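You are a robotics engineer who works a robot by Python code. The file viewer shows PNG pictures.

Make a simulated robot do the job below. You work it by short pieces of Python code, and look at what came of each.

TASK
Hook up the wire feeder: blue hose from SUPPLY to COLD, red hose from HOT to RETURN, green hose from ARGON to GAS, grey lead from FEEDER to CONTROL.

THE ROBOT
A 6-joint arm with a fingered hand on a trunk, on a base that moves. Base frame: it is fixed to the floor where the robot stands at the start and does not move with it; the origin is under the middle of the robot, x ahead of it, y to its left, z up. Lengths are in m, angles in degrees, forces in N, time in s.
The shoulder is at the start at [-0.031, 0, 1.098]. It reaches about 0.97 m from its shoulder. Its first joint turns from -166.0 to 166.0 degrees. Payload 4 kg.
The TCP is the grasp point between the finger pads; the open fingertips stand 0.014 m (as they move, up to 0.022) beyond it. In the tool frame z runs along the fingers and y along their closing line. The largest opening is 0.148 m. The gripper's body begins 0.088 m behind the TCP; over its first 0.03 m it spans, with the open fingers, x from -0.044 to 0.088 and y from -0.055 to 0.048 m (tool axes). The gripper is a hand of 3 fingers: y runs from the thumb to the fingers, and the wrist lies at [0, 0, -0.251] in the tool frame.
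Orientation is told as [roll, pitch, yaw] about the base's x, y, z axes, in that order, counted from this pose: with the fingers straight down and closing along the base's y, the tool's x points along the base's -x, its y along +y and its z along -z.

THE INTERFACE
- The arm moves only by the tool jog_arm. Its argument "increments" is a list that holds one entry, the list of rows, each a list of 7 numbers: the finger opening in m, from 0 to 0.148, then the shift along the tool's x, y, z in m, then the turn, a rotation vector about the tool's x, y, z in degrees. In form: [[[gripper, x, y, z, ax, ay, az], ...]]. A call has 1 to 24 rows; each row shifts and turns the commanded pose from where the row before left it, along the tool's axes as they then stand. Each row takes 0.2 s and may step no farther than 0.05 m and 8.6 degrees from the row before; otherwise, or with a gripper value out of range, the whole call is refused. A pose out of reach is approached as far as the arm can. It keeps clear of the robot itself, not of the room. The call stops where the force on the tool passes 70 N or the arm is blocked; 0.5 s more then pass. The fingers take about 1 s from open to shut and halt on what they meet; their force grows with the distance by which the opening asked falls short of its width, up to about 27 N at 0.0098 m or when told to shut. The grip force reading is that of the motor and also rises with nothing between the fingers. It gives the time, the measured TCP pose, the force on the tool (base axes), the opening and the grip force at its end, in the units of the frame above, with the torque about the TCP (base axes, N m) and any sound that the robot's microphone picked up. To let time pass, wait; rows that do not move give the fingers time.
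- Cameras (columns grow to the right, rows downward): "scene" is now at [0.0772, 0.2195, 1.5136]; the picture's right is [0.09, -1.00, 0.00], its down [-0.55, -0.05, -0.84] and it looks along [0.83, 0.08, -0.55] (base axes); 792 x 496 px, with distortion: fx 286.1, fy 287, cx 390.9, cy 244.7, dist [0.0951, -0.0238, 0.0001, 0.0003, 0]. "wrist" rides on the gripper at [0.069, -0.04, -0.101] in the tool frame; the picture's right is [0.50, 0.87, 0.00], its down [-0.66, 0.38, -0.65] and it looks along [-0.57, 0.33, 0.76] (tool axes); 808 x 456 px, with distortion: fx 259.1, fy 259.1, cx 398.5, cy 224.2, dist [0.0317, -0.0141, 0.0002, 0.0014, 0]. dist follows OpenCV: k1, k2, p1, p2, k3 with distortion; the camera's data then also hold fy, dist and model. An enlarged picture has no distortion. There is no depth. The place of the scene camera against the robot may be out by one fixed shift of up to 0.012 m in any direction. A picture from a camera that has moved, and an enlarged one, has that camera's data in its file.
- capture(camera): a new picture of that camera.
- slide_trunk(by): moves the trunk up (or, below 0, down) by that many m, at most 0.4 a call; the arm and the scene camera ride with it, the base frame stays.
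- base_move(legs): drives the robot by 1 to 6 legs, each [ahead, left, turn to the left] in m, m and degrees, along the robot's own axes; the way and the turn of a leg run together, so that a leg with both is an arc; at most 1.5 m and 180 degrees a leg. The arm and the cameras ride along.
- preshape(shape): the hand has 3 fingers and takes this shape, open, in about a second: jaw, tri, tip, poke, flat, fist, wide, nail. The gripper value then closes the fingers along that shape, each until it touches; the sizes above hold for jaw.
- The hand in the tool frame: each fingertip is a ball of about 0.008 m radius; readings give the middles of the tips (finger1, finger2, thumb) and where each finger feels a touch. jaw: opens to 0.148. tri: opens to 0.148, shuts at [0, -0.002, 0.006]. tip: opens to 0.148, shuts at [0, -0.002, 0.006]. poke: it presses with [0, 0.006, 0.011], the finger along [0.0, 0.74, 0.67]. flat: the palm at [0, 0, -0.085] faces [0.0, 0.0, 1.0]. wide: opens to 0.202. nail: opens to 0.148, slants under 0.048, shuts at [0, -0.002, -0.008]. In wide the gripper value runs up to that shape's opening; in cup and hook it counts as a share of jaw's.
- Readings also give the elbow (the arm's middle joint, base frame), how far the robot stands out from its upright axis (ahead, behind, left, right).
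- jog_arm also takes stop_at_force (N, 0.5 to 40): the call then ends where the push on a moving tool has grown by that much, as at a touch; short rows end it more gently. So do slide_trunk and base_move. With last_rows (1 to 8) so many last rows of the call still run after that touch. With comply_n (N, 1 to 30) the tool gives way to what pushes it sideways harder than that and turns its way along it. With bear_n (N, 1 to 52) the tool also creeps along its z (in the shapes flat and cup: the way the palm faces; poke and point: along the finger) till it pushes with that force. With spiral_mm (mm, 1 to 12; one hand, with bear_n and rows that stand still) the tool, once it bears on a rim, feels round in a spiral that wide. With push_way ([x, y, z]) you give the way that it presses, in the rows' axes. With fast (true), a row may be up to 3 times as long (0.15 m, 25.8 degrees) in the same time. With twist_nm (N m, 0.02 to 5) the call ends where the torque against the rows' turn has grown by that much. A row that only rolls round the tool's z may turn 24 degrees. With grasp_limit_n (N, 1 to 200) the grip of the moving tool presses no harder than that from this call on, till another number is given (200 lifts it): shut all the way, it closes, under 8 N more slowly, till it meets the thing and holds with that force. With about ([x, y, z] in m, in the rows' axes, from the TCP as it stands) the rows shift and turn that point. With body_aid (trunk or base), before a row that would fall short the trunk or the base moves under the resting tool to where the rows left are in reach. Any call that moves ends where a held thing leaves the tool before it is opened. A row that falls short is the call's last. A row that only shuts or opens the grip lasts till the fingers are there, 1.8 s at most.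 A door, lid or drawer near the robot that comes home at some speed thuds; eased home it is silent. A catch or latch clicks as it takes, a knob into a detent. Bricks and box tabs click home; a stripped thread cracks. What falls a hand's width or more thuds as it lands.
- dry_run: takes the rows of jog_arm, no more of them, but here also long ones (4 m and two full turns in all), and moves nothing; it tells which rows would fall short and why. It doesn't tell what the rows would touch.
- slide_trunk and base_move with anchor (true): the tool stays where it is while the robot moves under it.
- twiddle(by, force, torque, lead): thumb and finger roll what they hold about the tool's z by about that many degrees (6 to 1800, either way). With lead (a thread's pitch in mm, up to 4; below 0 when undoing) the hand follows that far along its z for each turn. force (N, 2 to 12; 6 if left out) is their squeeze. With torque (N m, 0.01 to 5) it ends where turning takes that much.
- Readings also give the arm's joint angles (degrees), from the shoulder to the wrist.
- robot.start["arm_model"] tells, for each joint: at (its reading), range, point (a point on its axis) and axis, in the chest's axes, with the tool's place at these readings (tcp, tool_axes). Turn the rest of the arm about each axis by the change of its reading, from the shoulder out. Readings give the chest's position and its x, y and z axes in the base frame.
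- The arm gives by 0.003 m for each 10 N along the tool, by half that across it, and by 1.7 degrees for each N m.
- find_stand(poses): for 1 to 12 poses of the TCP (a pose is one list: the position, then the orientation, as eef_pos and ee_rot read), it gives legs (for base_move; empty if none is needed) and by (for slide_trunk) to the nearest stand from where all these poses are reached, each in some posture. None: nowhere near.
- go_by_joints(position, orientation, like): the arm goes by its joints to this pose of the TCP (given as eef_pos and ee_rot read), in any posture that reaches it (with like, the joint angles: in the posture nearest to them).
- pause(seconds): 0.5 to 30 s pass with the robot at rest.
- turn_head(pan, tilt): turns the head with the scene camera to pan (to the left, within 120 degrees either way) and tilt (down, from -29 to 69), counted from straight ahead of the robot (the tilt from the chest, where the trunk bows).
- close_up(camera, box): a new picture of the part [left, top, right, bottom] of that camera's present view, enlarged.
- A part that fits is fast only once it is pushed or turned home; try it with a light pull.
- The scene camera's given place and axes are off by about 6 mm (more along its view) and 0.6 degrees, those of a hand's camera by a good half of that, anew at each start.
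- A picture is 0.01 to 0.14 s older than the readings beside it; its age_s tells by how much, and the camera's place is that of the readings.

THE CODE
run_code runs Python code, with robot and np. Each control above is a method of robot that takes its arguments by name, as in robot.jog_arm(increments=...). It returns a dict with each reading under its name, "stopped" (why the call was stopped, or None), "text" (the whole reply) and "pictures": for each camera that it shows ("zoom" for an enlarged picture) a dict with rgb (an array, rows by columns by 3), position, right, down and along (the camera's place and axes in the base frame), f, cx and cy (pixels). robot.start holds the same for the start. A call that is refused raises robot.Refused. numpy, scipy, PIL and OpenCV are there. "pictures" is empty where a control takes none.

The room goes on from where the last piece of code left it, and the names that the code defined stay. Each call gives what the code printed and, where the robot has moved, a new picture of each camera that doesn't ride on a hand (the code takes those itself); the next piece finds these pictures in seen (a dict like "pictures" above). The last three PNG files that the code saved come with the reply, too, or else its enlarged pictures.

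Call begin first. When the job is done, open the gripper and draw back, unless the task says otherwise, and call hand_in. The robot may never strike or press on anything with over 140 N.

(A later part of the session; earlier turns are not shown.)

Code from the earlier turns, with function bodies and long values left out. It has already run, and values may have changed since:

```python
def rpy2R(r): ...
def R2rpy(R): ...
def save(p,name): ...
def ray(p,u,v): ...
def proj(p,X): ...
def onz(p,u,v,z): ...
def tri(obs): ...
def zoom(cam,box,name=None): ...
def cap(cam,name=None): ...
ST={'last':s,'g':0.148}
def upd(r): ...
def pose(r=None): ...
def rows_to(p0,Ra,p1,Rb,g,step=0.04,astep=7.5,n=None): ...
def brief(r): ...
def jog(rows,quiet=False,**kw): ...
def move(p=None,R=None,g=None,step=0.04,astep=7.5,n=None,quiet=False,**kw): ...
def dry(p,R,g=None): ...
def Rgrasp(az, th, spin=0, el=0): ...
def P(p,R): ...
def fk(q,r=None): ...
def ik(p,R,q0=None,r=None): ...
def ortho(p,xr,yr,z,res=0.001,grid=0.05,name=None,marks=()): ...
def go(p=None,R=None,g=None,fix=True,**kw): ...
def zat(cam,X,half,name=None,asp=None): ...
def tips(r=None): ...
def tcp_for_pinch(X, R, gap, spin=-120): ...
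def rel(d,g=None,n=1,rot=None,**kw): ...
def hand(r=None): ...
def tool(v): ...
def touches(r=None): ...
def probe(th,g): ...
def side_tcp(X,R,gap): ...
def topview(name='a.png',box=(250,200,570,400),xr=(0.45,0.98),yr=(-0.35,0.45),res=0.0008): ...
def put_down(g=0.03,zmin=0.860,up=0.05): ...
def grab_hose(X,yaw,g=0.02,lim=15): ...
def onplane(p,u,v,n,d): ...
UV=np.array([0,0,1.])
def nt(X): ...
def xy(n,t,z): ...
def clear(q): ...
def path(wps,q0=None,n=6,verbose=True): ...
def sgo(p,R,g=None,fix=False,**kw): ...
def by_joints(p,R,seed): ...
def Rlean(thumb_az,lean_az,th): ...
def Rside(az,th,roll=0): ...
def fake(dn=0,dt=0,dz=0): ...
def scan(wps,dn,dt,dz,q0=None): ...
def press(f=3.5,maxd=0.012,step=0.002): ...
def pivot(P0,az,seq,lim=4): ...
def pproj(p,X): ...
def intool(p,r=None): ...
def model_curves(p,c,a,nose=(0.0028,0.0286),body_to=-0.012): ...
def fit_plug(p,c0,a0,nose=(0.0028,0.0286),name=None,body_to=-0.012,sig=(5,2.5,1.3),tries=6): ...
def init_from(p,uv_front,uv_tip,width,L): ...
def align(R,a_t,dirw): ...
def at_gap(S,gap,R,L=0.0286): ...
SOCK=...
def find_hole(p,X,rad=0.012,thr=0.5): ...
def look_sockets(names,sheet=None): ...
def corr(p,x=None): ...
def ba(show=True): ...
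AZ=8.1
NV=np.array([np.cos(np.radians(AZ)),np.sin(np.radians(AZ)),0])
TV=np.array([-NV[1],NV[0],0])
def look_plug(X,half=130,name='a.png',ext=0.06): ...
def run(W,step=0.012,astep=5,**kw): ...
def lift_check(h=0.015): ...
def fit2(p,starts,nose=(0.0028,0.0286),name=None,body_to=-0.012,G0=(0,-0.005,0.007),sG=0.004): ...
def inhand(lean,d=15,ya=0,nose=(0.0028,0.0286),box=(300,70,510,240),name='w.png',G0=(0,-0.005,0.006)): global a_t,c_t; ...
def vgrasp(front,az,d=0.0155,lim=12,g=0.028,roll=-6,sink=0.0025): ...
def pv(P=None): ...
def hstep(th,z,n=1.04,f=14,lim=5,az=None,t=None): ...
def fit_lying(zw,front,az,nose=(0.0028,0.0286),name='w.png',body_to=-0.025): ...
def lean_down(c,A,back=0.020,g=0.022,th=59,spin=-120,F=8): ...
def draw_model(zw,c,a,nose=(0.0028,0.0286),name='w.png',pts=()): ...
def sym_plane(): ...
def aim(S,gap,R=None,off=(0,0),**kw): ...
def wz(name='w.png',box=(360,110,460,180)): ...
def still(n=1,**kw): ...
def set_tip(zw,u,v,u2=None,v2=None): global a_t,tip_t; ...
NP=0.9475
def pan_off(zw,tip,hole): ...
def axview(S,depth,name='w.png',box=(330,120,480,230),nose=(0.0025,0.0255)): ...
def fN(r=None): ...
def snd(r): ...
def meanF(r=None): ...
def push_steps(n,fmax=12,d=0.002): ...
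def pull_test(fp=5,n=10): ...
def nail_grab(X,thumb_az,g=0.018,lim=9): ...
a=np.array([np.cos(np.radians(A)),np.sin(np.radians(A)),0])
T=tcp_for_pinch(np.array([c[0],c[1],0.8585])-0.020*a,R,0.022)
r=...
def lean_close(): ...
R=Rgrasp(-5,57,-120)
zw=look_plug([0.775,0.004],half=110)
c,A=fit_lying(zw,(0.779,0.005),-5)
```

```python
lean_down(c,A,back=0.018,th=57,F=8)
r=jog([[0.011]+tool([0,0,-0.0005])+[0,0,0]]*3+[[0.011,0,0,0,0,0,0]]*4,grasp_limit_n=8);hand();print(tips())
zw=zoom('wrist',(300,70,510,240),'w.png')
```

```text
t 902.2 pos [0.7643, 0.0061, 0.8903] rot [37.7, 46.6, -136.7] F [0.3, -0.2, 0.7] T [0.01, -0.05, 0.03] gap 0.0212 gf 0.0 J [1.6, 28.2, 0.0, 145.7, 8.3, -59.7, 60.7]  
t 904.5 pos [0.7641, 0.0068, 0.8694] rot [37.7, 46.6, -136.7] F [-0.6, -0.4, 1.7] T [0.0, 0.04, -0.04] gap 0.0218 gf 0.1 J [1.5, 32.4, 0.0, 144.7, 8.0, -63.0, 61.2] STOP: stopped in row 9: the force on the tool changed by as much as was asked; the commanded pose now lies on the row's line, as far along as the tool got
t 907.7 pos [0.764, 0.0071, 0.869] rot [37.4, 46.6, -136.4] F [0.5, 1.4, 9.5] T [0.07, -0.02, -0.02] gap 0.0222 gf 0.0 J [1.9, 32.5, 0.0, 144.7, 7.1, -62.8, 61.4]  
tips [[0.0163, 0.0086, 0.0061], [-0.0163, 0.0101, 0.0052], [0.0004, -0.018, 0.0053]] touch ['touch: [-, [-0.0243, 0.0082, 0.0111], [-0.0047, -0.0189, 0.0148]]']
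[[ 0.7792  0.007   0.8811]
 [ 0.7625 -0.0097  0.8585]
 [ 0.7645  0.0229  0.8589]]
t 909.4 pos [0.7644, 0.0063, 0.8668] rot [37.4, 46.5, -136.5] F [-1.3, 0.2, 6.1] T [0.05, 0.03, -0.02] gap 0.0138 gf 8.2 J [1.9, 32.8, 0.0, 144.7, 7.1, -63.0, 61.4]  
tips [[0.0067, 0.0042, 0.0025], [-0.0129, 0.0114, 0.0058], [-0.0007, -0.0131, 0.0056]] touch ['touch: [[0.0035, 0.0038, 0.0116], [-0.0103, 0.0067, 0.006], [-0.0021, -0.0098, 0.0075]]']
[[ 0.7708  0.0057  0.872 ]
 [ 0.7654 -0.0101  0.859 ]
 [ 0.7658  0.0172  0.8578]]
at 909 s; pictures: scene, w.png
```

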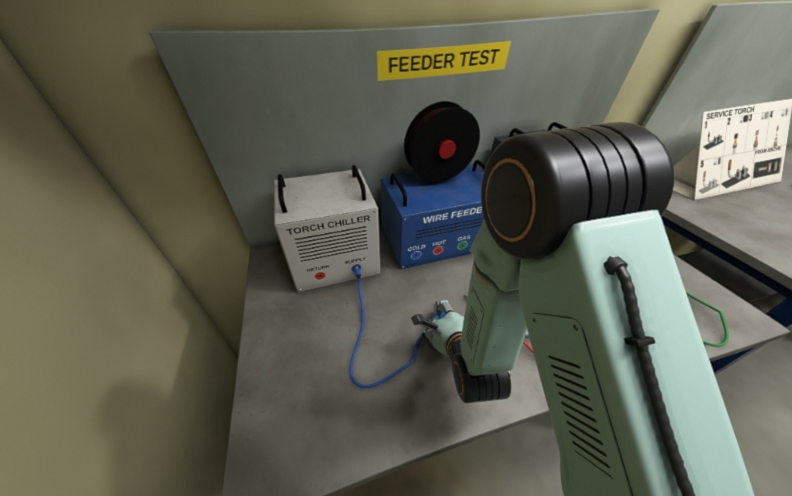

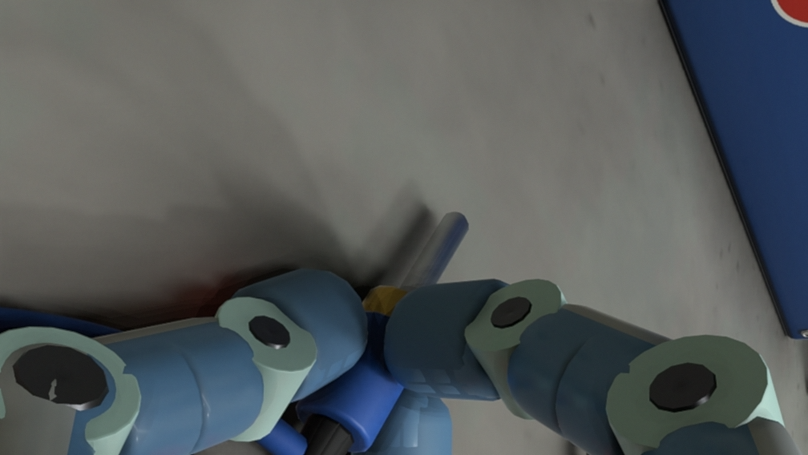

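```python
r=jog([[0.0,0,0,0,0,0,0]]*1,grasp_limit_n=4,quiet=True)
r=jog([[0.0]+tool([0,0,0.003])+[0,0,0]]*4);hand()
zw=corr(zoom('wrist',(300,70,510,240),'w.png'))
```

```text
t 911.4 pos [0.7631, 0.0059, 0.8758] rot [37.3, 46.4, -136.5] F [0.1, -0.4, -0.2] T [0.0, 0.0, 0.02] gap 0.0122 gf 2.9 J [2.1, 30.9, 0.0, 145.2, 7.1, -61.6, 61.1]  
tips [[0.0083, 0.0055, 0.0036], [-0.0129, 0.0114, 0.0058], [0.0001, -0.0147, 0.0057]] touch ['touch: [[0.0017, 0.0023, 0.0086], [-0.0098, 0.0042, 0.0062], [-0.003, -0.0094, 0.0063]]']
at 911 s; pictures: scene, w.png
```

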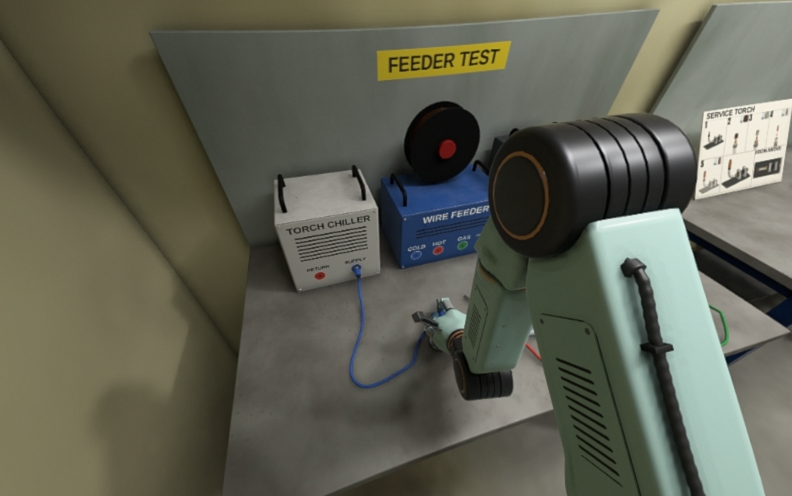

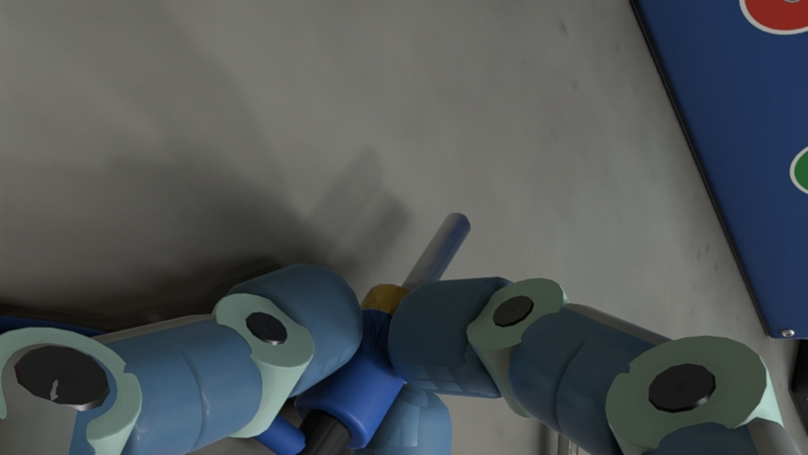

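```python
r=jog([[0.0,0,0,0,0,0,0]]*1,grasp_limit_n=8,quiet=True)
S=np.array(SOCK['COLD'])
p,R=pose()
a0=np.array([np.cos(np.radians(A)),np.sin(np.radians(A)),0])
a_t=R.T@a0;tip_t=R.T@(c+0.0295*a0-np.array([0.7644,0.0063,0.8668]))
Ri=align(R,a_t,NV);Ti=S-NV*0.016-Ri@tip_t
Tm=(p+Ti)/2;Tm[2]=p[2]+0.008
run([(Tm,R),(Ti-NV*0.015,Ri),(Ti,Ri)],step=0.012)
still();hand()
zw=wz(box=(350,100,480,190))
```

```text
t 915.6 pos [0.8934, 0.0205, 0.9083] rot [37.1, 46.5, -124.9] F [-0.1, 0.0, -0.4] T [-0.01, -0.02, 0.0] gap 0.0111 gf 5.9 J [7.4, 30.4, 0.0, 123.1, -13.3, -39.6, 66.3]  
t 915.9 pos [0.8933, 0.0205, 0.9084] rot [37.2, 46.5, -124.9] F [-1.0, -0.4, 0.1] T [-0.04, 0.0, 0.02] gap 0.0111 gf 5.5 J [7.4, 30.4, 0.0, 123.1, -13.3, -39.6, 66.3]  
tips [[0.0066, 0.0034, 0.0031], [-0.0106, 0.0109, 0.0062], [0.0001, -0.0147, 0.0057]] touch ['touch: [[0.0021, 0.0021, 0.0083], [-0.0086, 0.0053, 0.0066], [-0.0034, -0.0095, 0.006]]']
[457. 277.] [401. 360.] [506. 207.] tip-S [-0.014   0.0001 -0.    ]
at 916 s; pictures: scene, w.png
```

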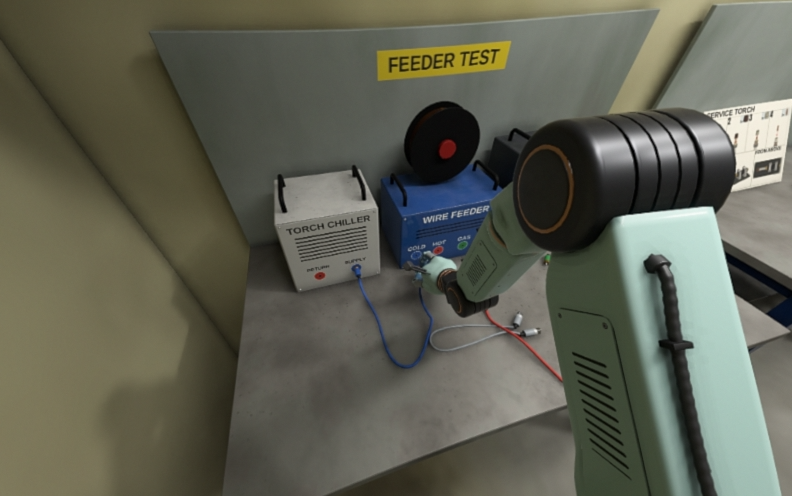

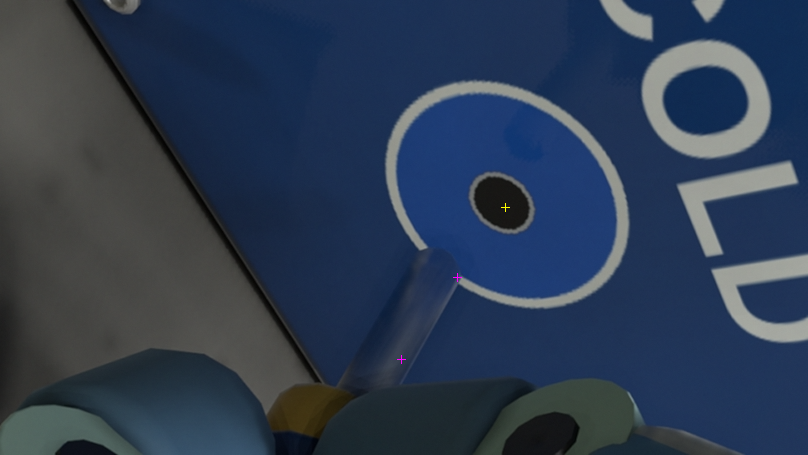

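```python
def set_tip_L(zw,u,v,L,dz=-0.001):
    global tip_t,a_t
    p,R=pose();m,nrm,T=sym_plane();m=m+UV*dz
    o=zw['position'];d=onplane(zw,u,v,NV,1.0)-o;d/=np.linalg.norm(d)
    b=d@(o-m);s=-b+np.sqrt(b*b-((o-m)@(o-m)-L*L));P1=o+s*d
    ax=(P1-m)/L;print('tip-S',nt(P1)-nt(S),'axis',nt(ax))
    tip_t=R.T@(P1-p);a_t=R.T@ax
set_tip_L(zw,437,268,0.046)
Sobs=onplane(zw,502,203,NV,NP);print(nt(Sobs)-nt(S))
aim(Sobs,0.005);still();hand()
zw=wz(box=(350,100,480,190))
```

```text
tip-S [-0.013   0.0012 -0.0031] axis [ 0.9959  0.0487 -0.0767]
[-0.0006  0.001   0.0002]
t 917.3 pos [0.9001, 0.0211, 0.9076] rot [42.2, 49.4, -124.2] F [0.7, 0.6, 0.5] T [0.0, -0.03, 0.0] gap 0.0111 gf 5.6 J [5.9, 32.7, 0.0, 123.4, -6.4, -46.3, 63.0]  
t 917.6 pos [0.9, 0.0212, 0.9076] rot [42.2, 49.4, -124.2] F [-0.4, 0.0, 0.2] T [-0.03, -0.04, 0.02] gap 0.0111 gf 5.7 J [5.8, 32.7, 0.0, 123.4, -6.4, -46.3, 62.9]  
tips [[0.0071, 0.003, 0.0024], [-0.0106, 0.0109, 0.0062], [0.0001, -0.0147, 0.0057]] touch ['touch: [[0.002, 0.0023, 0.0075], [-0.0083, 0.0046, 0.0074], [-0.0031, -0.0092, 0.0061]]']
[436. 264.] [389. 349.] [446. 224.] tip-S [-0.0054 -0.0016 -0.0001]
at 918 s; pictures: scene, w.png
```

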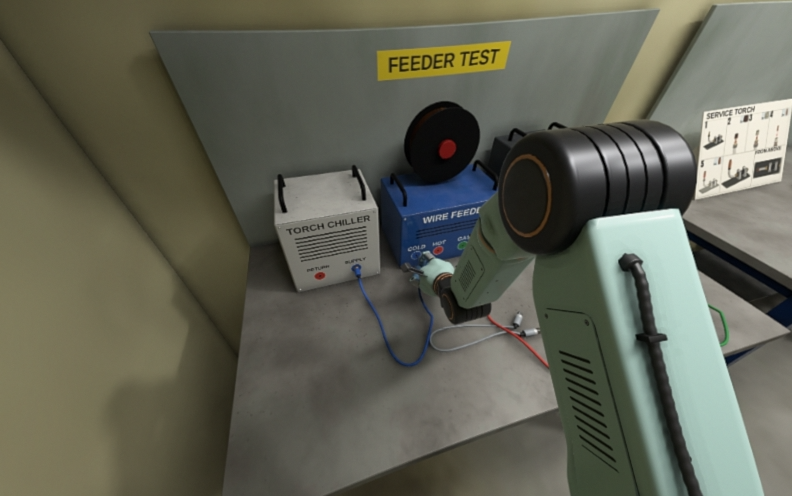

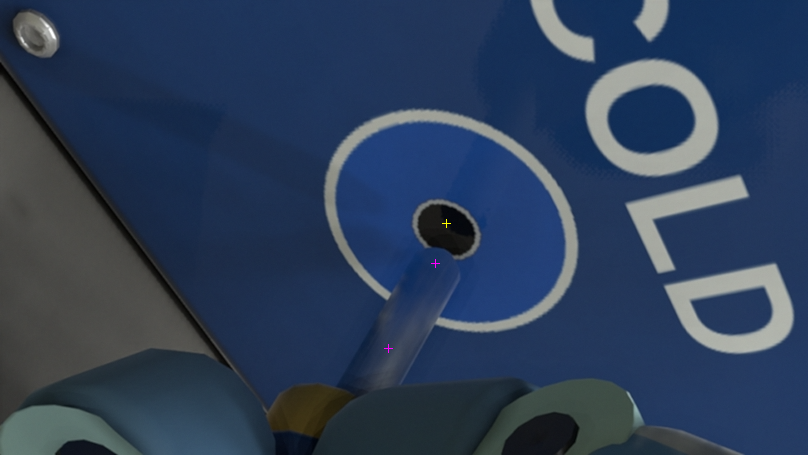

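```python
d=onplane(zw,447,229,NV,NP)-onplane(zw,437,268,NV,NP-0.005);print(nt(d))
dl=d-NV*(d@NV)
r=jog([[0.0]+tool(dl+NV*0.001)+[0,0,0]],quiet=True)
p_touch=pose()[0]+NV*0.004
r=jog([[0.0]+tool(NV*0.001)+[0,0,0]]*10,stop_at_force=2.5);still()
print('depth',nt(pose()[0]-p_touch))
zw=wz(box=(350,100,480,190))
```

```text
[0.005  0.0018 0.0003]
t 920.4 pos [0.9124, 0.0269, 0.9081] rot [42.2, 49.3, -124.1] F [-1.3, -0.7, 0.5] T [-0.05, 0.03, -0.02] gap 0.0111 gf 5.4 J [5.3, 33.4, 0.0, 121.0, -5.8, -44.4, 62.9]  
t 920.7 pos [0.9123, 0.0269, 0.9082] rot [42.2, 49.3, -124.1] F [0.1, 0.4, 0.0] T [-0.01, 0.01, -0.02] gap 0.0111 gf 5.2 J [5.3, 33.4, 0.0, 121.0, -5.8, -44.5, 62.9]  
depth [ 0.0069  0.0004 -0.0012]
[426. 263.] [380. 347.] [410. 320.] tip-S [0.0075 0.0024 0.0004]
at 921 s; pictures: scene, w.png
```

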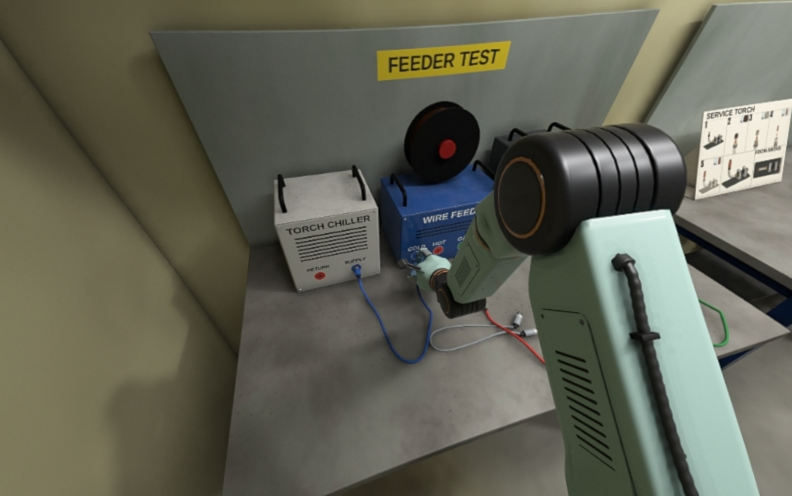

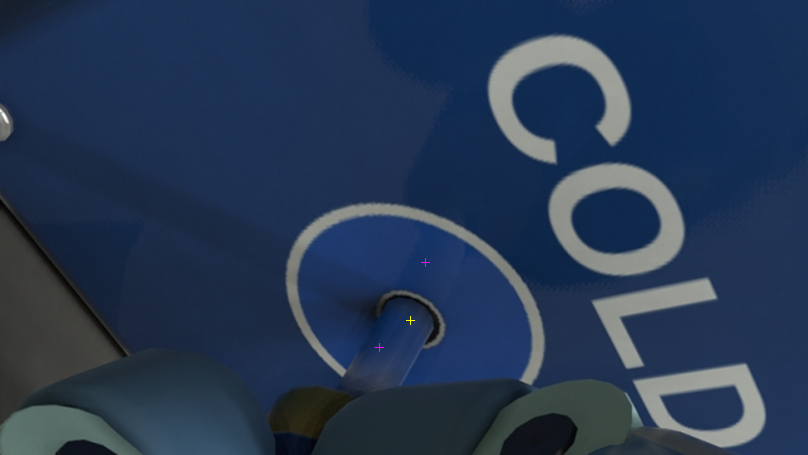

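```python
m,nrm,T=sym_plane();print('low mid - S',nt(m)-nt(S),'top',nt(T[0])-nt(S))
r=jog([[0.0]+tool(-TV*0.001-UV*0.0005)+[0,0,0]],quiet=True,grasp_limit_n=11)
r=push_steps(7,fmax=7);hand()
m,nrm,T=sym_plane();print('low mid - S',nt(m)-nt(S),'top',nt(T[0])-nt(S))
zw=corr(zoom('wrist',(330,120,480,230),'w.png'))
```

```text
low mid - S [-0.0386  0.0025  0.0014] top [-0.0352  0.0043  0.0147]
depth [ 0.0067 -0.0019 -0.0006] F [-1.4  1.6  0.5] gap 0.0115 7.6 None []
depth [ 0.008  -0.002  -0.0015] F [-2.9  1.4  2. ] gap 0.0112 10.9 None []
depth [ 0.0095 -0.001   0.0001] F [-5.3  1.7  3.9] gap 0.0104 10.8 None []
depth [ 0.0108 -0.0017  0.0002] F [-6.1  0.1  5.3] gap 0.0115 11.1 None []
depth [ 0.0123 -0.0035  0.0005] F [-10.   -1.    6.6] gap 0.0114 11.0 None []
tips [[0.0021, 0.0009, 0.0006], [-0.0097, 0.0091, 0.0051], [0.0005, -0.0117, 0.0047]] touch ['touch: [[-0.0005, -0.0013, 0.0067], [-0.0098, 0.0038, 0.0096], [-0.0042, -0.0094, 0.0055]]']
low mid - S [-0.0337 -0.0016  0.0044] top [-0.034  -0.0001  0.0125]
at 926 s; pictures: scene, w.png
```

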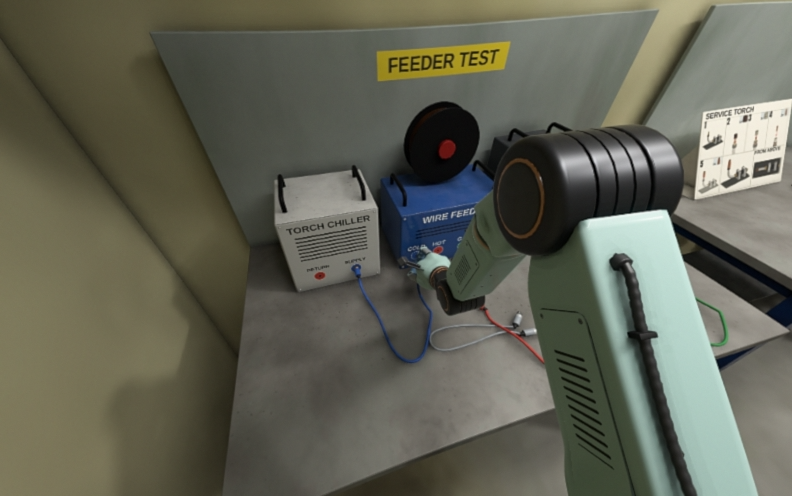

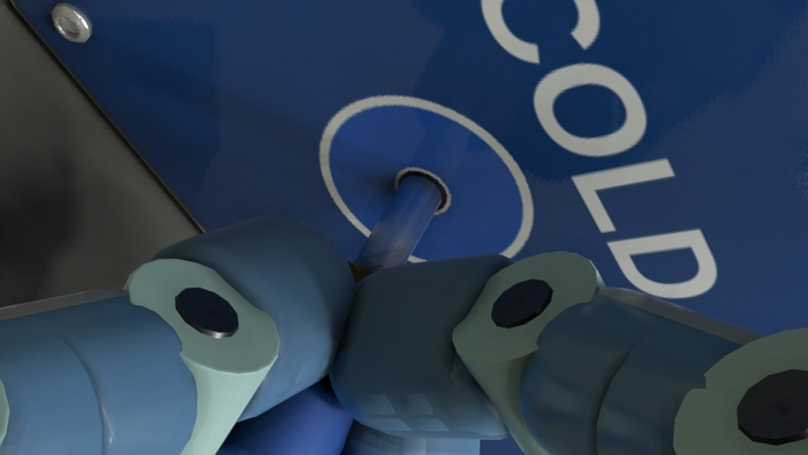

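```python
r=jog([[0.024]+tool(-NV*0.002)+[0,0,0]]+[[0.024,0,0,0,0,0,0]]*2);hand()
m,nrm,T=sym_plane();print('low mid - S',nt(m)-nt(S),'top',nt(T[0])-nt(S))
zw=corr(zoom('wrist',(330,120,480,230)))
cc,aa,f=fit_plug(zw,S-NV*0.02,NV,(0.0025,0.018),'w.png',-0.028);print(nt(cc)-nt(S),nt(aa),f)
```

```text
t 927.4 pos [0.9198, 0.0258, 0.9073] rot [42.2, 49.4, -124.1] F [0.6, 0.1, 1.1] T [0.04, 0.01, 0.01] gap 0.0255 gf 0.1 J [5.3, 34.0, 0.0, 119.5, -6.0, -43.7, 63.0]  
tips [[0.0175, 0.0094, 0.0063], [-0.0185, 0.0113, 0.0061], [-0.0003, -0.0194, 0.0058]] touch []
low mid - S [-0.0335  0.0002 -0.0036] top [-0.0187  0.0014  0.0226]
[-0.0232  0.0019  0.0033] [ 0.9989 -0.043  -0.0164] -0.8423652193339197
at 927 s; pictures: scene, w.png
```

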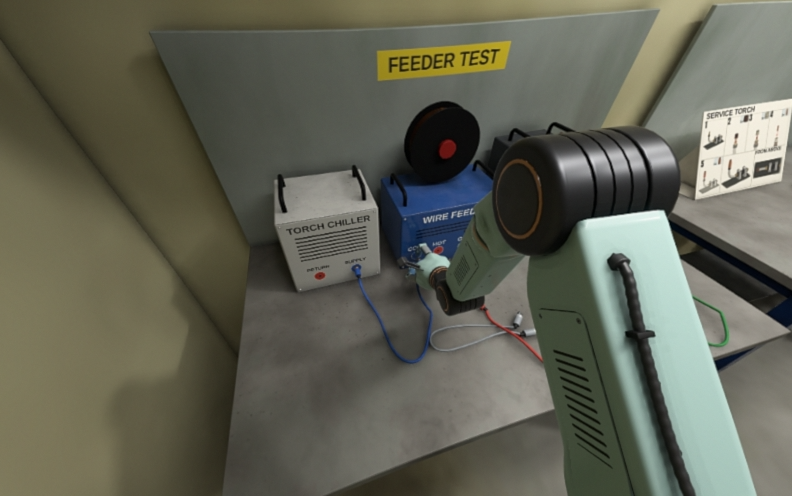

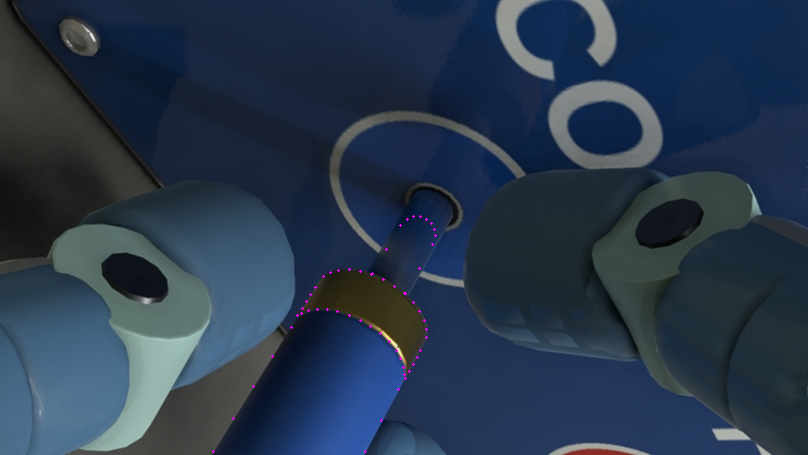

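```python
def regrip(S,stand,back=0.018,th=70,dz=-0.001,g=0.024,lim=10):
    R=Rgrasp(AZ,th,-120);X=S-NV*(stand+back)+UV*dz;T=X-R@np.array([0,0,0.006])
    if not path([(T,R)],verbose=False): raise RuntimeError('path')
    go(T,R,g,step=0.005,astep=3);go(T,R,g)
    r=jog([[0.0,0,0,0,0,0,0]]*5,grasp_limit_n=lim);hand();print('F',meanF());print([nt(t)-nt(S) for t in tips()])
Sobs=onplane(zw,434,207,NV,NP);print(nt(Sobs)-nt(S))
regrip(Sobs,0.020)
p_touch=pose()[0]-NV*0.010
zw=corr(zoom('wrist',(330,120,480,230),'w.png'))
```

```text
[-0.0006  0.0001  0.002 ]
t 928.6 pos [0.9091, 0.0227, 0.9022] rot [53.7, 54.8, -112.8] F [-0.1, -0.1, 0.1] T [0.01, -0.01, 0.0] gap 0.025 gf 0.1 J [7.1, 38.9, 0.0, 122.6, -9.5, -60.5, 63.1]  
t 929.1 pos [0.9094, 0.0226, 0.9021] rot [54.0, 54.2, -112.5] F [0.1, 0.4, -0.1] T [-0.02, 0.0, 0.01] gap 0.025 gf 0.0 J [7.1, 38.8, 0.0, 122.6, -9.3, -60.4, 62.5]  
t 930.8 pos [0.9096, 0.0237, 0.9024] rot [54.0, 54.2, -112.6] F [-1.0, -0.1, 0.7] T [0.03, 0.0, 0.01] gap 0.0113 gf 10.1 J [6.9, 38.8, 0.0, 122.5, -9.1, -60.3, 62.5]  
tips [[0.0112, 0.0068, 0.0063], [-0.0131, 0.0086, 0.0058], [0.0008, -0.013, 0.0058]] touch ['touch: [[0.006, 0.0046, 0.0079], [-0.0075, 0.0055, 0.005], [-0.0012, -0.0068, 0.0051]]']
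F [-0.4 -0.1  0.2]
[array([-0.0332,  0.0004,  0.0115]), array([-0.0406, -0.0133, -0.0072]), array([-0.0402,  0.0123, -0.0061])]
at 931 s; pictures: scene, w.png
```

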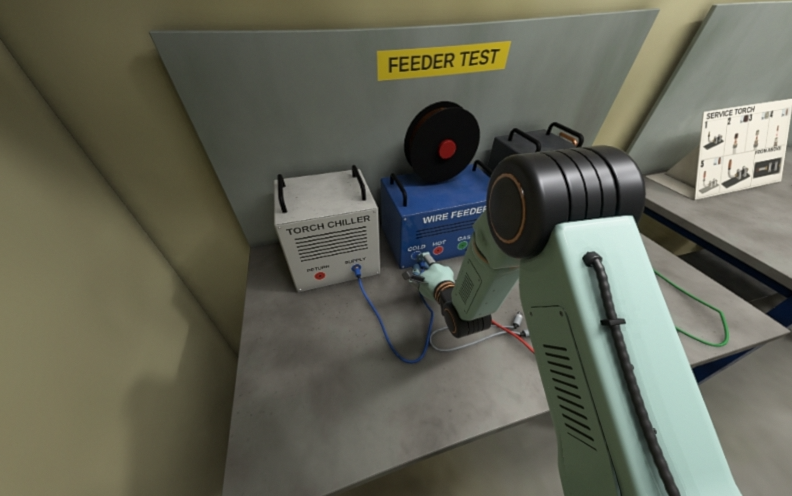

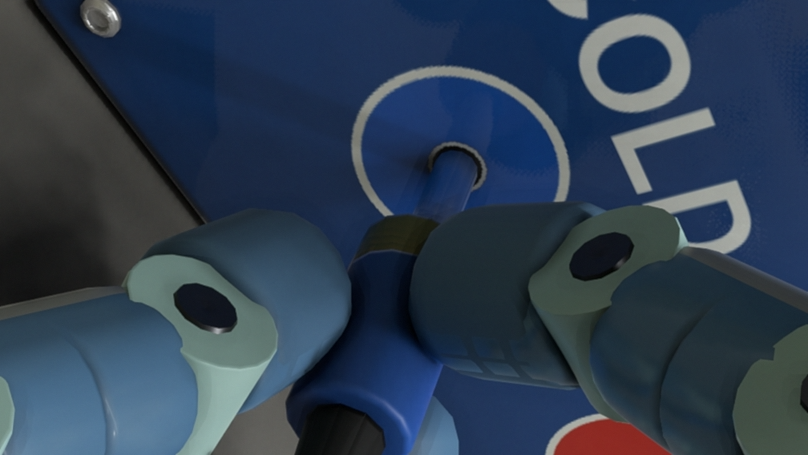

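```python
def push_home(n=16,fmax=24,d=0.002,lim=20):
    still(1,grasp_limit_n=lim,quiet=True);snap=False;F=np.zeros(3)
    for k in range(n):
        lat=TV*np.clip(F[1]*0.00025,-0.0007,0.0007)+UV*np.clip(F[2]*0.00025,-0.0007,0.0007)
        r=jog([[ST['g']]+tool(NV*d/2+lat/2)+[0,0,0]]*2+[[ST['g'],0,0,0,0,0,0]]*2,quiet=True)
        o=[l for l in r['text'].split('\n') if 'heard' in l.lower()];F=meanF()
        print('depth',nt(pose()[0]-p_touch),'F',F,'gap',r['finger_gap'],r['stopped'] or '',o or '')
        snap|=any('snap' in x or 'click' in x for x in o)
        if F[0]<-fmax or r['stopped'] or (snap and F[0]<-14): break
    return snap
print(push_home());hand()
zw=corr(zoom('wrist',(330,120,480,230),'w.png'))
```

```text
depth [0.0104 0.     0.0007] F [-2.2  0.5  1.4] gap 0.0111  
depth [ 0.0125 -0.001   0.0005] F [-4.6  1.4  1. ] gap 0.0113  
depth [ 0.0135 -0.0003  0.    ] F [-4.6  2.2  1.6] gap 0.0114  
depth [ 0.0155 -0.0001  0.0013] F [-4.2  0.8  0.5] gap 0.0114  
depth [0.018  0.0006 0.0018] F [-5.3 -0.1  0.5] gap 0.0114  
depth [0.0185 0.0006 0.0018] F [-6.3 -0.   0.7] gap 0.0114  
depth [ 0.0185  0.0013 -0.0001] F [-8.2 -0.6 -1. ] gap 0.0114  
depth [0.0211 0.0005 0.0009] F [-11.6   0.7   1.1] gap 0.0117  
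depth [ 0.023  -0.001   0.0007] F [-10.3   0.    1. ] gap 0.0118  
depth [0.0271 0.0005 0.0013] F [-10.4   0.6   1. ] gap 0.0118  
depth [0.0278 0.0003 0.0012] F [-9.7 -0.2  0.8] gap 0.0118  
depth [0.03   0.0011 0.0016] F [-10.8   1.4   0.6] gap 0.0118  
depth [0.0304 0.0014 0.0018] F [-10.4   0.3  -0.5] gap 0.0118  ['heard: snap']
depth [0.0315 0.0019 0.0008] F [-12.6   0.2  -0.6] gap 0.0115  
depth [0.0319 0.0018 0.001 ] F [-16.9   0.4  -0.5] gap 0.012  
True
tips [[0.0102, 0.0058, 0.005], [-0.0128, 0.007, 0.0064], [-0.0003, -0.0121, 0.0049]] touch ['touch: [[0.006, 0.0032, 0.0077], [-0.009, 0.004, 0.0054], [-0.0004, -0.009, 0.0051]]']
at 945 s; pictures: scene, w.png
```

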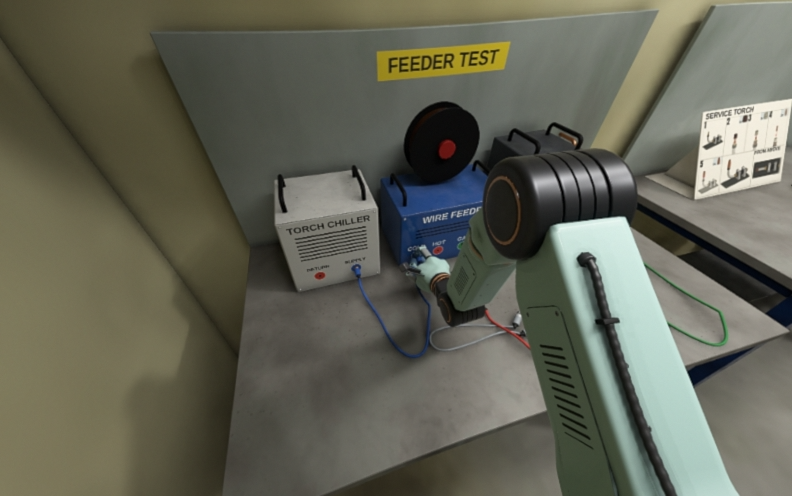

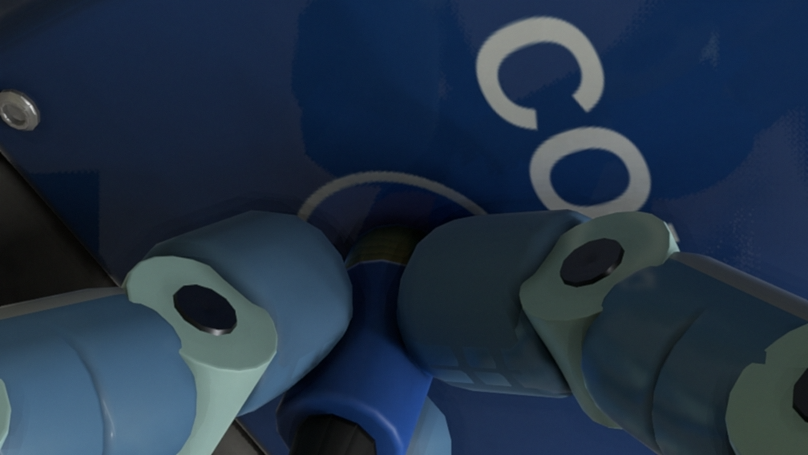

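```python
r=pull_test(4)
def release_back():
    r=jog([[0.0]+tool(NV*0.001)+[0,0,0]],quiet=True)
    r=jog([[0.024,0,0,0,0,0,0]]*3,quiet=True)
    r=rel(-NV*0.012+UV*0.003,0.026,n=4,stop_at_force=6,quiet=True);snd(r)
    r=rel(-NV*0.025+UV*0.04,0.034,n=6,stop_at_force=6);snd(r)
release_back()
r=rel(-NV*0.03+UV*0.03-TV*0.04,0.1,n=4);snd(r)
cap('wrist','w.png');zw=corr(zat('wrist',S,70,'w1.png'))
```

```text
depth [0.0317 0.0019 0.0008] F [-13.9  -0.2   0.9] gap 0.0119 None []
depth [0.0316 0.0019 0.0008] F [-11.3  -0.9  -0.6] gap 0.0118 None []
depth [0.0314 0.0019 0.0006] F [-9.1  0.2  0.9] gap 0.0118 None []
depth [0.0312 0.002  0.0006] F [-7.4 -2.1  1.4] gap 0.0116 None []
depth [0.0311 0.002  0.0007] F [-4.4 -1.1 -0.3] gap 0.0116 None []
depth [0.031  0.0019 0.0008] F [-2.4 -0.2 -2. ] gap 0.0115 None []
depth [0.0308 0.0005 0.0008] F [ 1.4  0.1 -2. ] gap 0.0115 None []
depth [0.0307 0.0005 0.001 ] F [ 3.9 -1.6 -3. ] gap 0.0114 None []
depth [0.0304 0.0005 0.0011] F [ 6.1 -1.1 -3.7] gap 0.0111 None []
t 958.9 pos [0.8905, 0.0212, 0.9472] rot [53.9, 54.2, -112.6] F [0.4, -0.8, 0.4] T [0.04, 0.02, -0.05] gap 0.034 gf 0.1 J [7.4, 30.7, 0.0, 128.0, -9.8, -57.8, 63.2]  
t 960.1 pos [0.8659, -0.0235, 0.978] rot [53.8, 54.3, -112.7] F [0.4, 0.0, 1.0] T [0.03, 0.02, 0.03] gap 0.0979 gf 0.0 J [14.6, 24.6, 0.0, 132.6, -18.5, -57.0, 66.8]
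at 960 s; pictures: scene, w.png, w1.png
```

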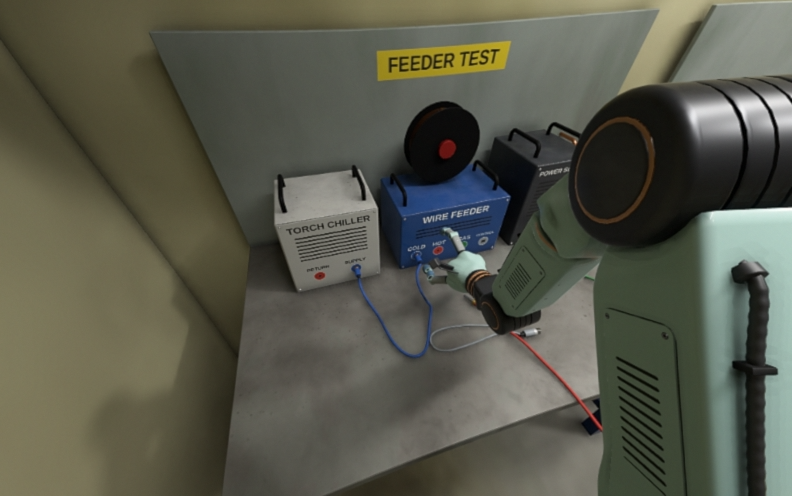

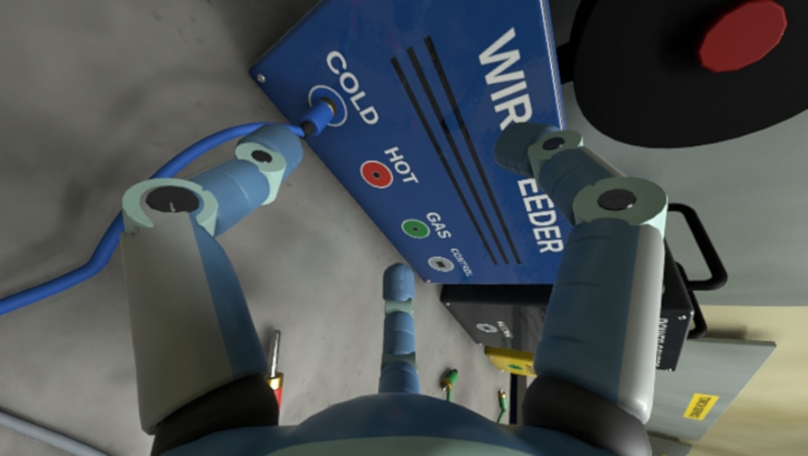

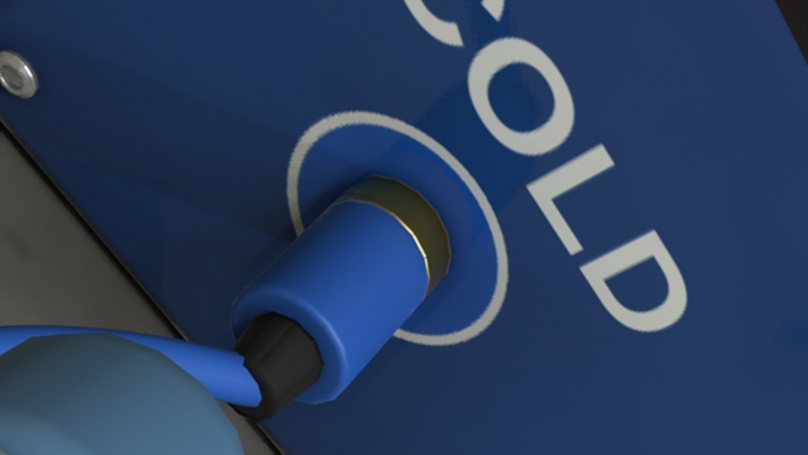

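```python
rel(-NV*0.08+UV*0.02,0.04,n=3)
r=robot.preshape(shape='jaw');upd(r);ST['g']=0.148
jog([[0.04,0,0,0,0,0,0]]*2,quiet=True)
Rv=Rside(35,0,-6)
by_joints(np.array([0.78,-0.115,0.99]),Rv,[20,20,0,103,-2,47,45])
sgo(np.array([0.78,-0.115,0.915]),Rv,0.06,fix=True);still()
zw=look_plug([0.79,-0.11],half=130)
c,A=fit_lying(zw,(0.799,-0.097),36)
```

```text
t 961.1 pos [0.7883, -0.0325, 0.9967] rot [54.0, 54.2, -112.4] F [0.3, -0.9, -0.3] T [-0.02, 0.0, 0.01] gap 0.0477 gf 2.5 J [18.7, 17.0, 0.0, 146.0, -22.0, -62.9, 65.9]  
target q [22. 23.  0. 93.  8. 61. 36.] 0.0
clear 0.118
t 967.9 pos [0.7806, -0.1148, 0.9901] rot [-5.9, -0.1, -145.0] F [0.2, 0.0, -0.9] T [0.01, 0.03, 0.01] gap 0.0397 gf 0.0 J [22.0, 22.7, 0.0, 92.7, 8.1, 61.3, 35.8]  
t 968.8 pos [0.7797, -0.1148, 0.9139] rot [-5.9, -0.2, -145.0] F [-1.1, 0.0, -0.2] T [0.02, -0.05, -0.03] gap 0.0596 gf 0.1 J [21.5, 29.1, 0.0, 96.0, 8.9, 51.7, 34.7]  
t 969.0 pos [0.7798, -0.1149, 0.9141] rot [-5.9, -0.2, -145.0] F [-0.3, 0.0, 0.3] T [0.0, 0.03, 0.01] gap 0.0596 gf 0.0 J [21.5, 29.0, 0.0, 96.1, 8.9, 51.6, 34.6]  
front [ 0.7973 -0.0941  0.8575] az 38.7 fit -0.84
at 969 s; pictures: scene, a.png, w.png
```

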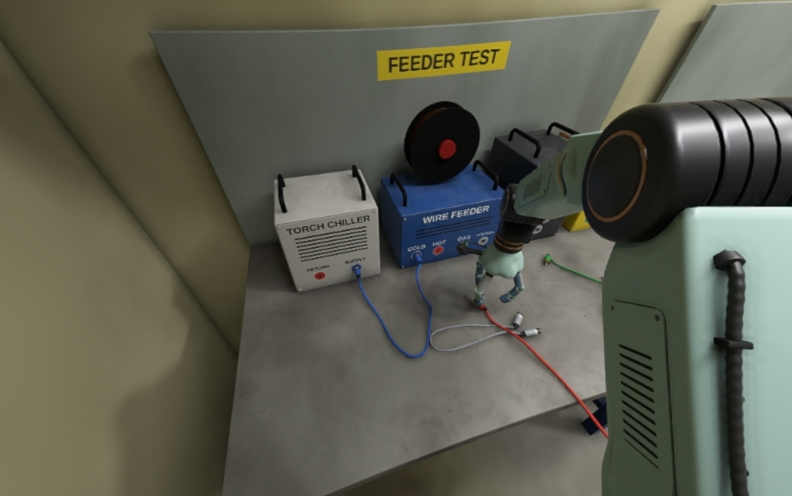

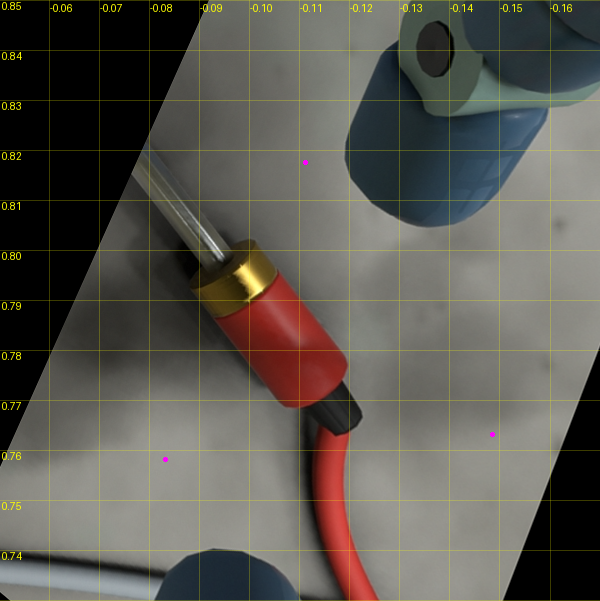

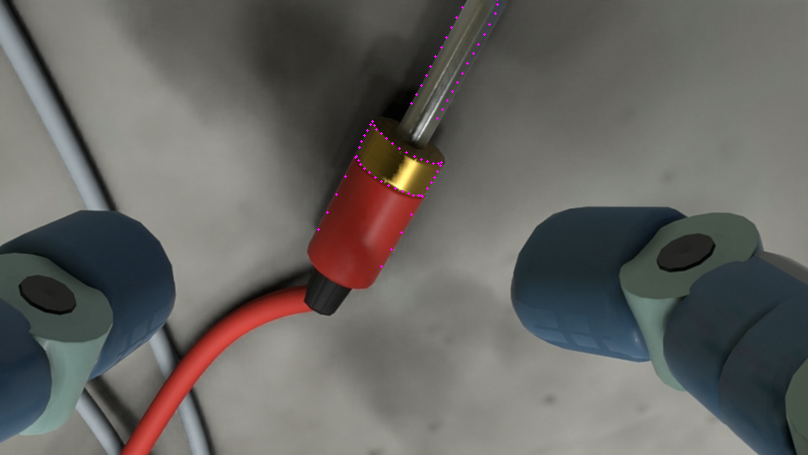

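```python
vgrasp((0.7968,-0.0948),38.7);lift_check()
zw=zoom('wrist',(300,70,510,240),'w.png')
```

```text
t 970.5 pos [0.7878, -0.1074, 0.8814] rot [-5.9, 0.0, -141.1] F [-0.5, 0.4, 0.1] T [-0.03, 0.0, -0.01] gap 0.0295 gf 0.1 J [20.3, 32.7, 0.0, 95.4, 9.0, 48.5, 31.4]  
t 974.7 pos [0.7866, -0.1082, 0.8669] rot [-5.6, 0.1, -141.2] F [0.3, -1.3, 5.9] T [-0.07, -0.04, 0.0] gap 0.0291 gf 0.1 J [20.2, 34.2, 0.0, 95.6, 9.1, 46.6, 31.3]  
[[ 0.8073 -0.1042  0.8605]
 [ 0.7783 -0.1277  0.8594]
 [ 0.7722 -0.0908  0.8634]]
t 977.0 pos [0.7871, -0.1088, 0.864] rot [-5.9, 0.0, -141.0] F [-0.9, -1.8, 6.9] T [0.05, 0.02, 0.02] gap 0.0215 gf 11.9 J [20.3, 34.6, 0.0, 95.6, 9.4, 46.5, 30.9]  
tips [[0.0082, 0.0051, 0.0031], [-0.0128, 0.0067, 0.0041], [0.0001, -0.0187, 0.0055]] touch ['touch: [[0.007, -0.0001, 0.0039], [-0.0093, 0.0024, 0.0043], [0.0011, -0.0146, 0.0065]]']
[[ 0.7965 -0.1073  0.8604]
 [ 0.7811 -0.1217  0.8592]
 [ 0.7751 -0.0938  0.8605]]
t 978.3 pos [0.7877, -0.1095, 0.8754] rot [-5.9, 0.0, -141.0] F [0.5, 0.1, -0.5] T [0.02, 0.01, 0.02] gap 0.0215 gf 8.6 J [20.3, 33.3, 0.0, 95.4, 9.1, 47.9, 31.3]  
tips [[0.0114, 0.0066, 0.0042], [-0.0128, 0.0067, 0.0041], [0.0001, -0.0187, 0.0055]] touch ['touch: [[0.0085, 0.0016, 0.0056], [-0.0101, 0.0035, 0.0049], [0.0007, -0.0123, 0.0066]]']
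at 979 s; pictures: scene, w.png
```

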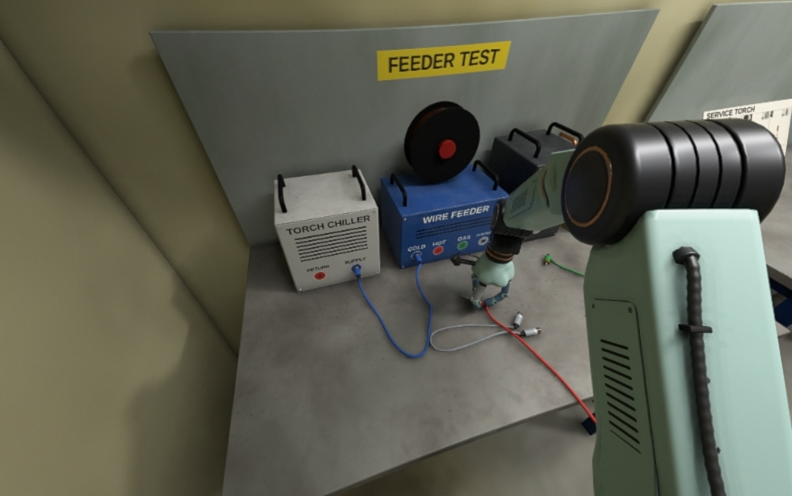

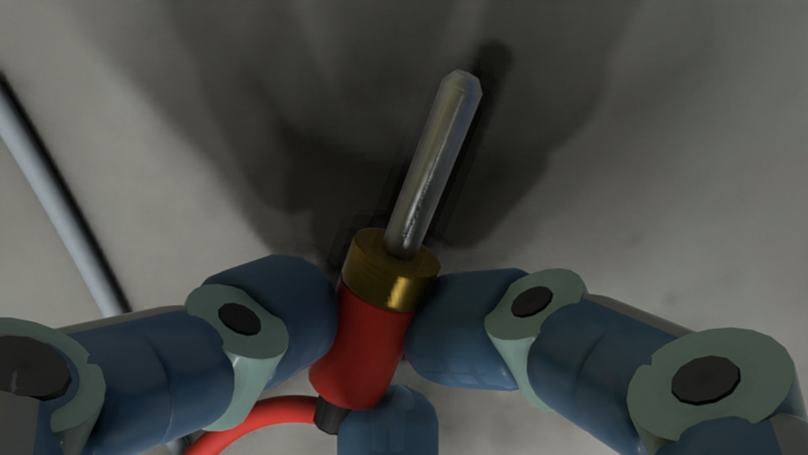

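```python
p,R=pose();print(nt(p))
run([(p+[0,0,0.04],R),(xy(0.79,-0.08,0.925),Rside(45,0,-6)),(xy(0.79,0.02,0.925),Rside(50,0,-6))],step=0.015);hand()
```

```text
[ 0.7644 -0.2194  0.8754]
t 984.0 pos [0.7793, 0.1307, 0.9246] rot [-5.7, -0.2, -130.2] F [-0.7, 0.3, 0.5] T [-0.02, -0.04, 0.02] gap 0.0216 gf 8.8 J [-6.5, 27.7, 0.0, 95.6, 4.6, 51.6, 50.5]  
tips [[0.0079, 0.0071, 0.003], [-0.0118, 0.0091, 0.0039], [-0.0004, -0.0174, 0.005]] touch ['touch: [[0.0068, 0.0012, 0.0028], [-0.0079, 0.0049, 0.0058], [0.0007, -0.013, 0.0059]]']
at 984 s; pictures: scene
```

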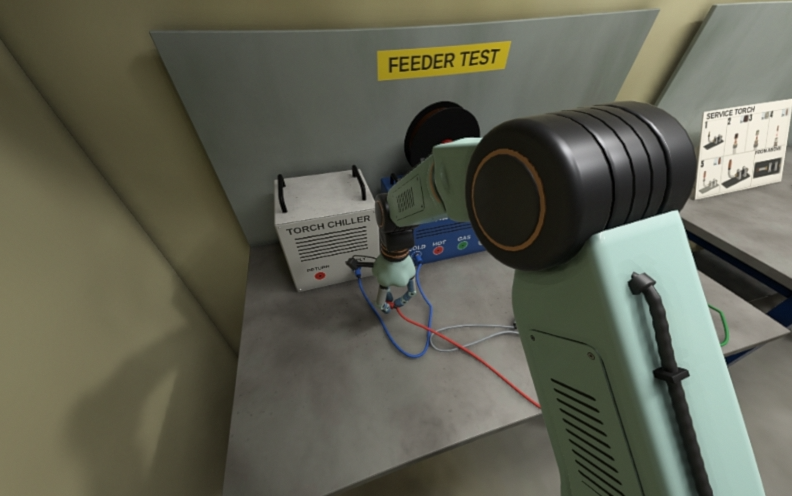

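```python
run([(xy(0.80,0.15,0.915),Rside(45,0,-6))],step=0.015);hand()
cap('wrist','w.png')
```

```text
t 986.2 pos [0.7698, 0.2608, 0.9174] rot [-6.0, 0.0, -134.6] F [0.2, 0.1, -0.5] T [0.03, -0.03, -0.03] gap 0.0216 gf 8.8 J [-19.7, 33.1, 0.0, 87.4, 3.4, 53.2, 68.8]  
tips [[0.0079, 0.0071, 0.003], [-0.0118, 0.0091, 0.0039], [-0.0004, -0.0174, 0.005]] touch ['touch: [[0.007, 0.0008, 0.0044], [-0.0082, 0.0037, 0.0047], [-0.0001, -0.0128, 0.0053]]']
at 986 s; pictures: scene, w.png
```

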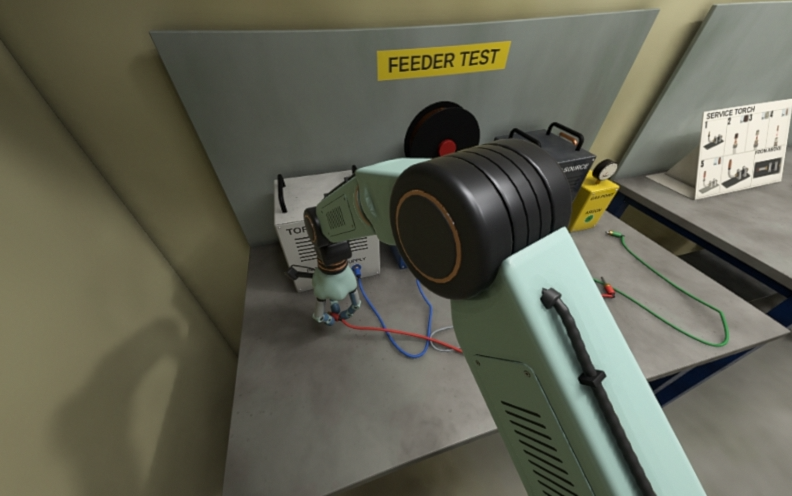

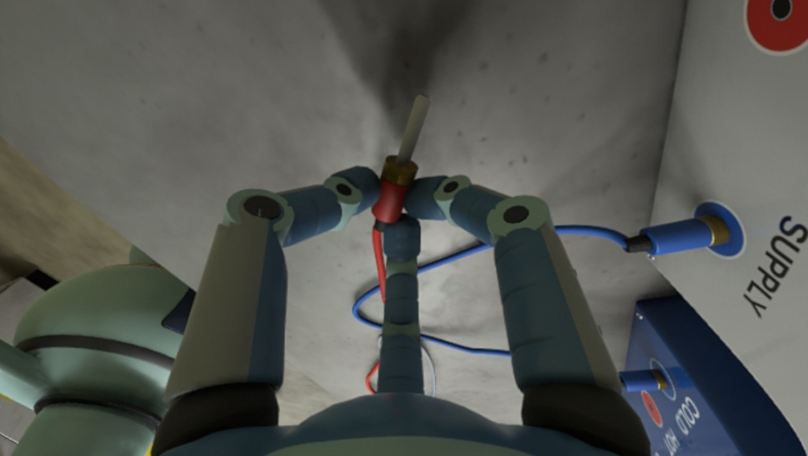

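```python
run([(xy(0.81,0.17,0.885),Rside(12,0,-6))],step=0.012);hand()
put_down(0.035,0.860,0.06);
zw=look_plug(pose()[0][:2],half=150)
```

```text
t 988.1 pos [0.7799, 0.2825, 0.883] rot [-6.4, 0.0, -168.1] F [0.2, -1.8, -0.5] T [-0.02, 0.02, 0.01] gap 0.0215 gf 8.6 J [-20.9, 36.5, 0.0, 87.6, 4.2, 46.1, 102.7]  
tips [[0.0079, 0.0071, 0.003], [-0.0118, 0.0091, 0.0039], [-0.0004, -0.0174, 0.005]] touch ['touch: [[0.0068, 0.001, 0.0037], [-0.0079, 0.0041, 0.0049], [0.001, -0.0131, 0.006]]']
t 990.0 pos [0.7785, 0.2827, 0.8648] rot [-6.4, 0.0, -168.0] F [0.2, -0.4, 1.4] T [0.05, -0.04, -0.03] gap 0.02 gf 10.0 J [-20.8, 38.1, 0.0, 88.2, 4.4, 43.9, 102.2] STOP: stopped in row 6: the force on the tool changed by as much as was asked; the commanded pose now lies on the row's line, as far along as the tool got
t 993.0 pos [0.7797, 0.2828, 0.9248] rot [-6.3, 0.0, -168.0] F [0.1, 0.4, 0.9] T [0.0, 0.02, -0.03] gap 0.0363 gf 0.1 J [-21.1, 32.7, 0.0, 86.8, 3.9, 50.6, 103.2]
at 993 s; pictures: scene, w.png, a.png
```

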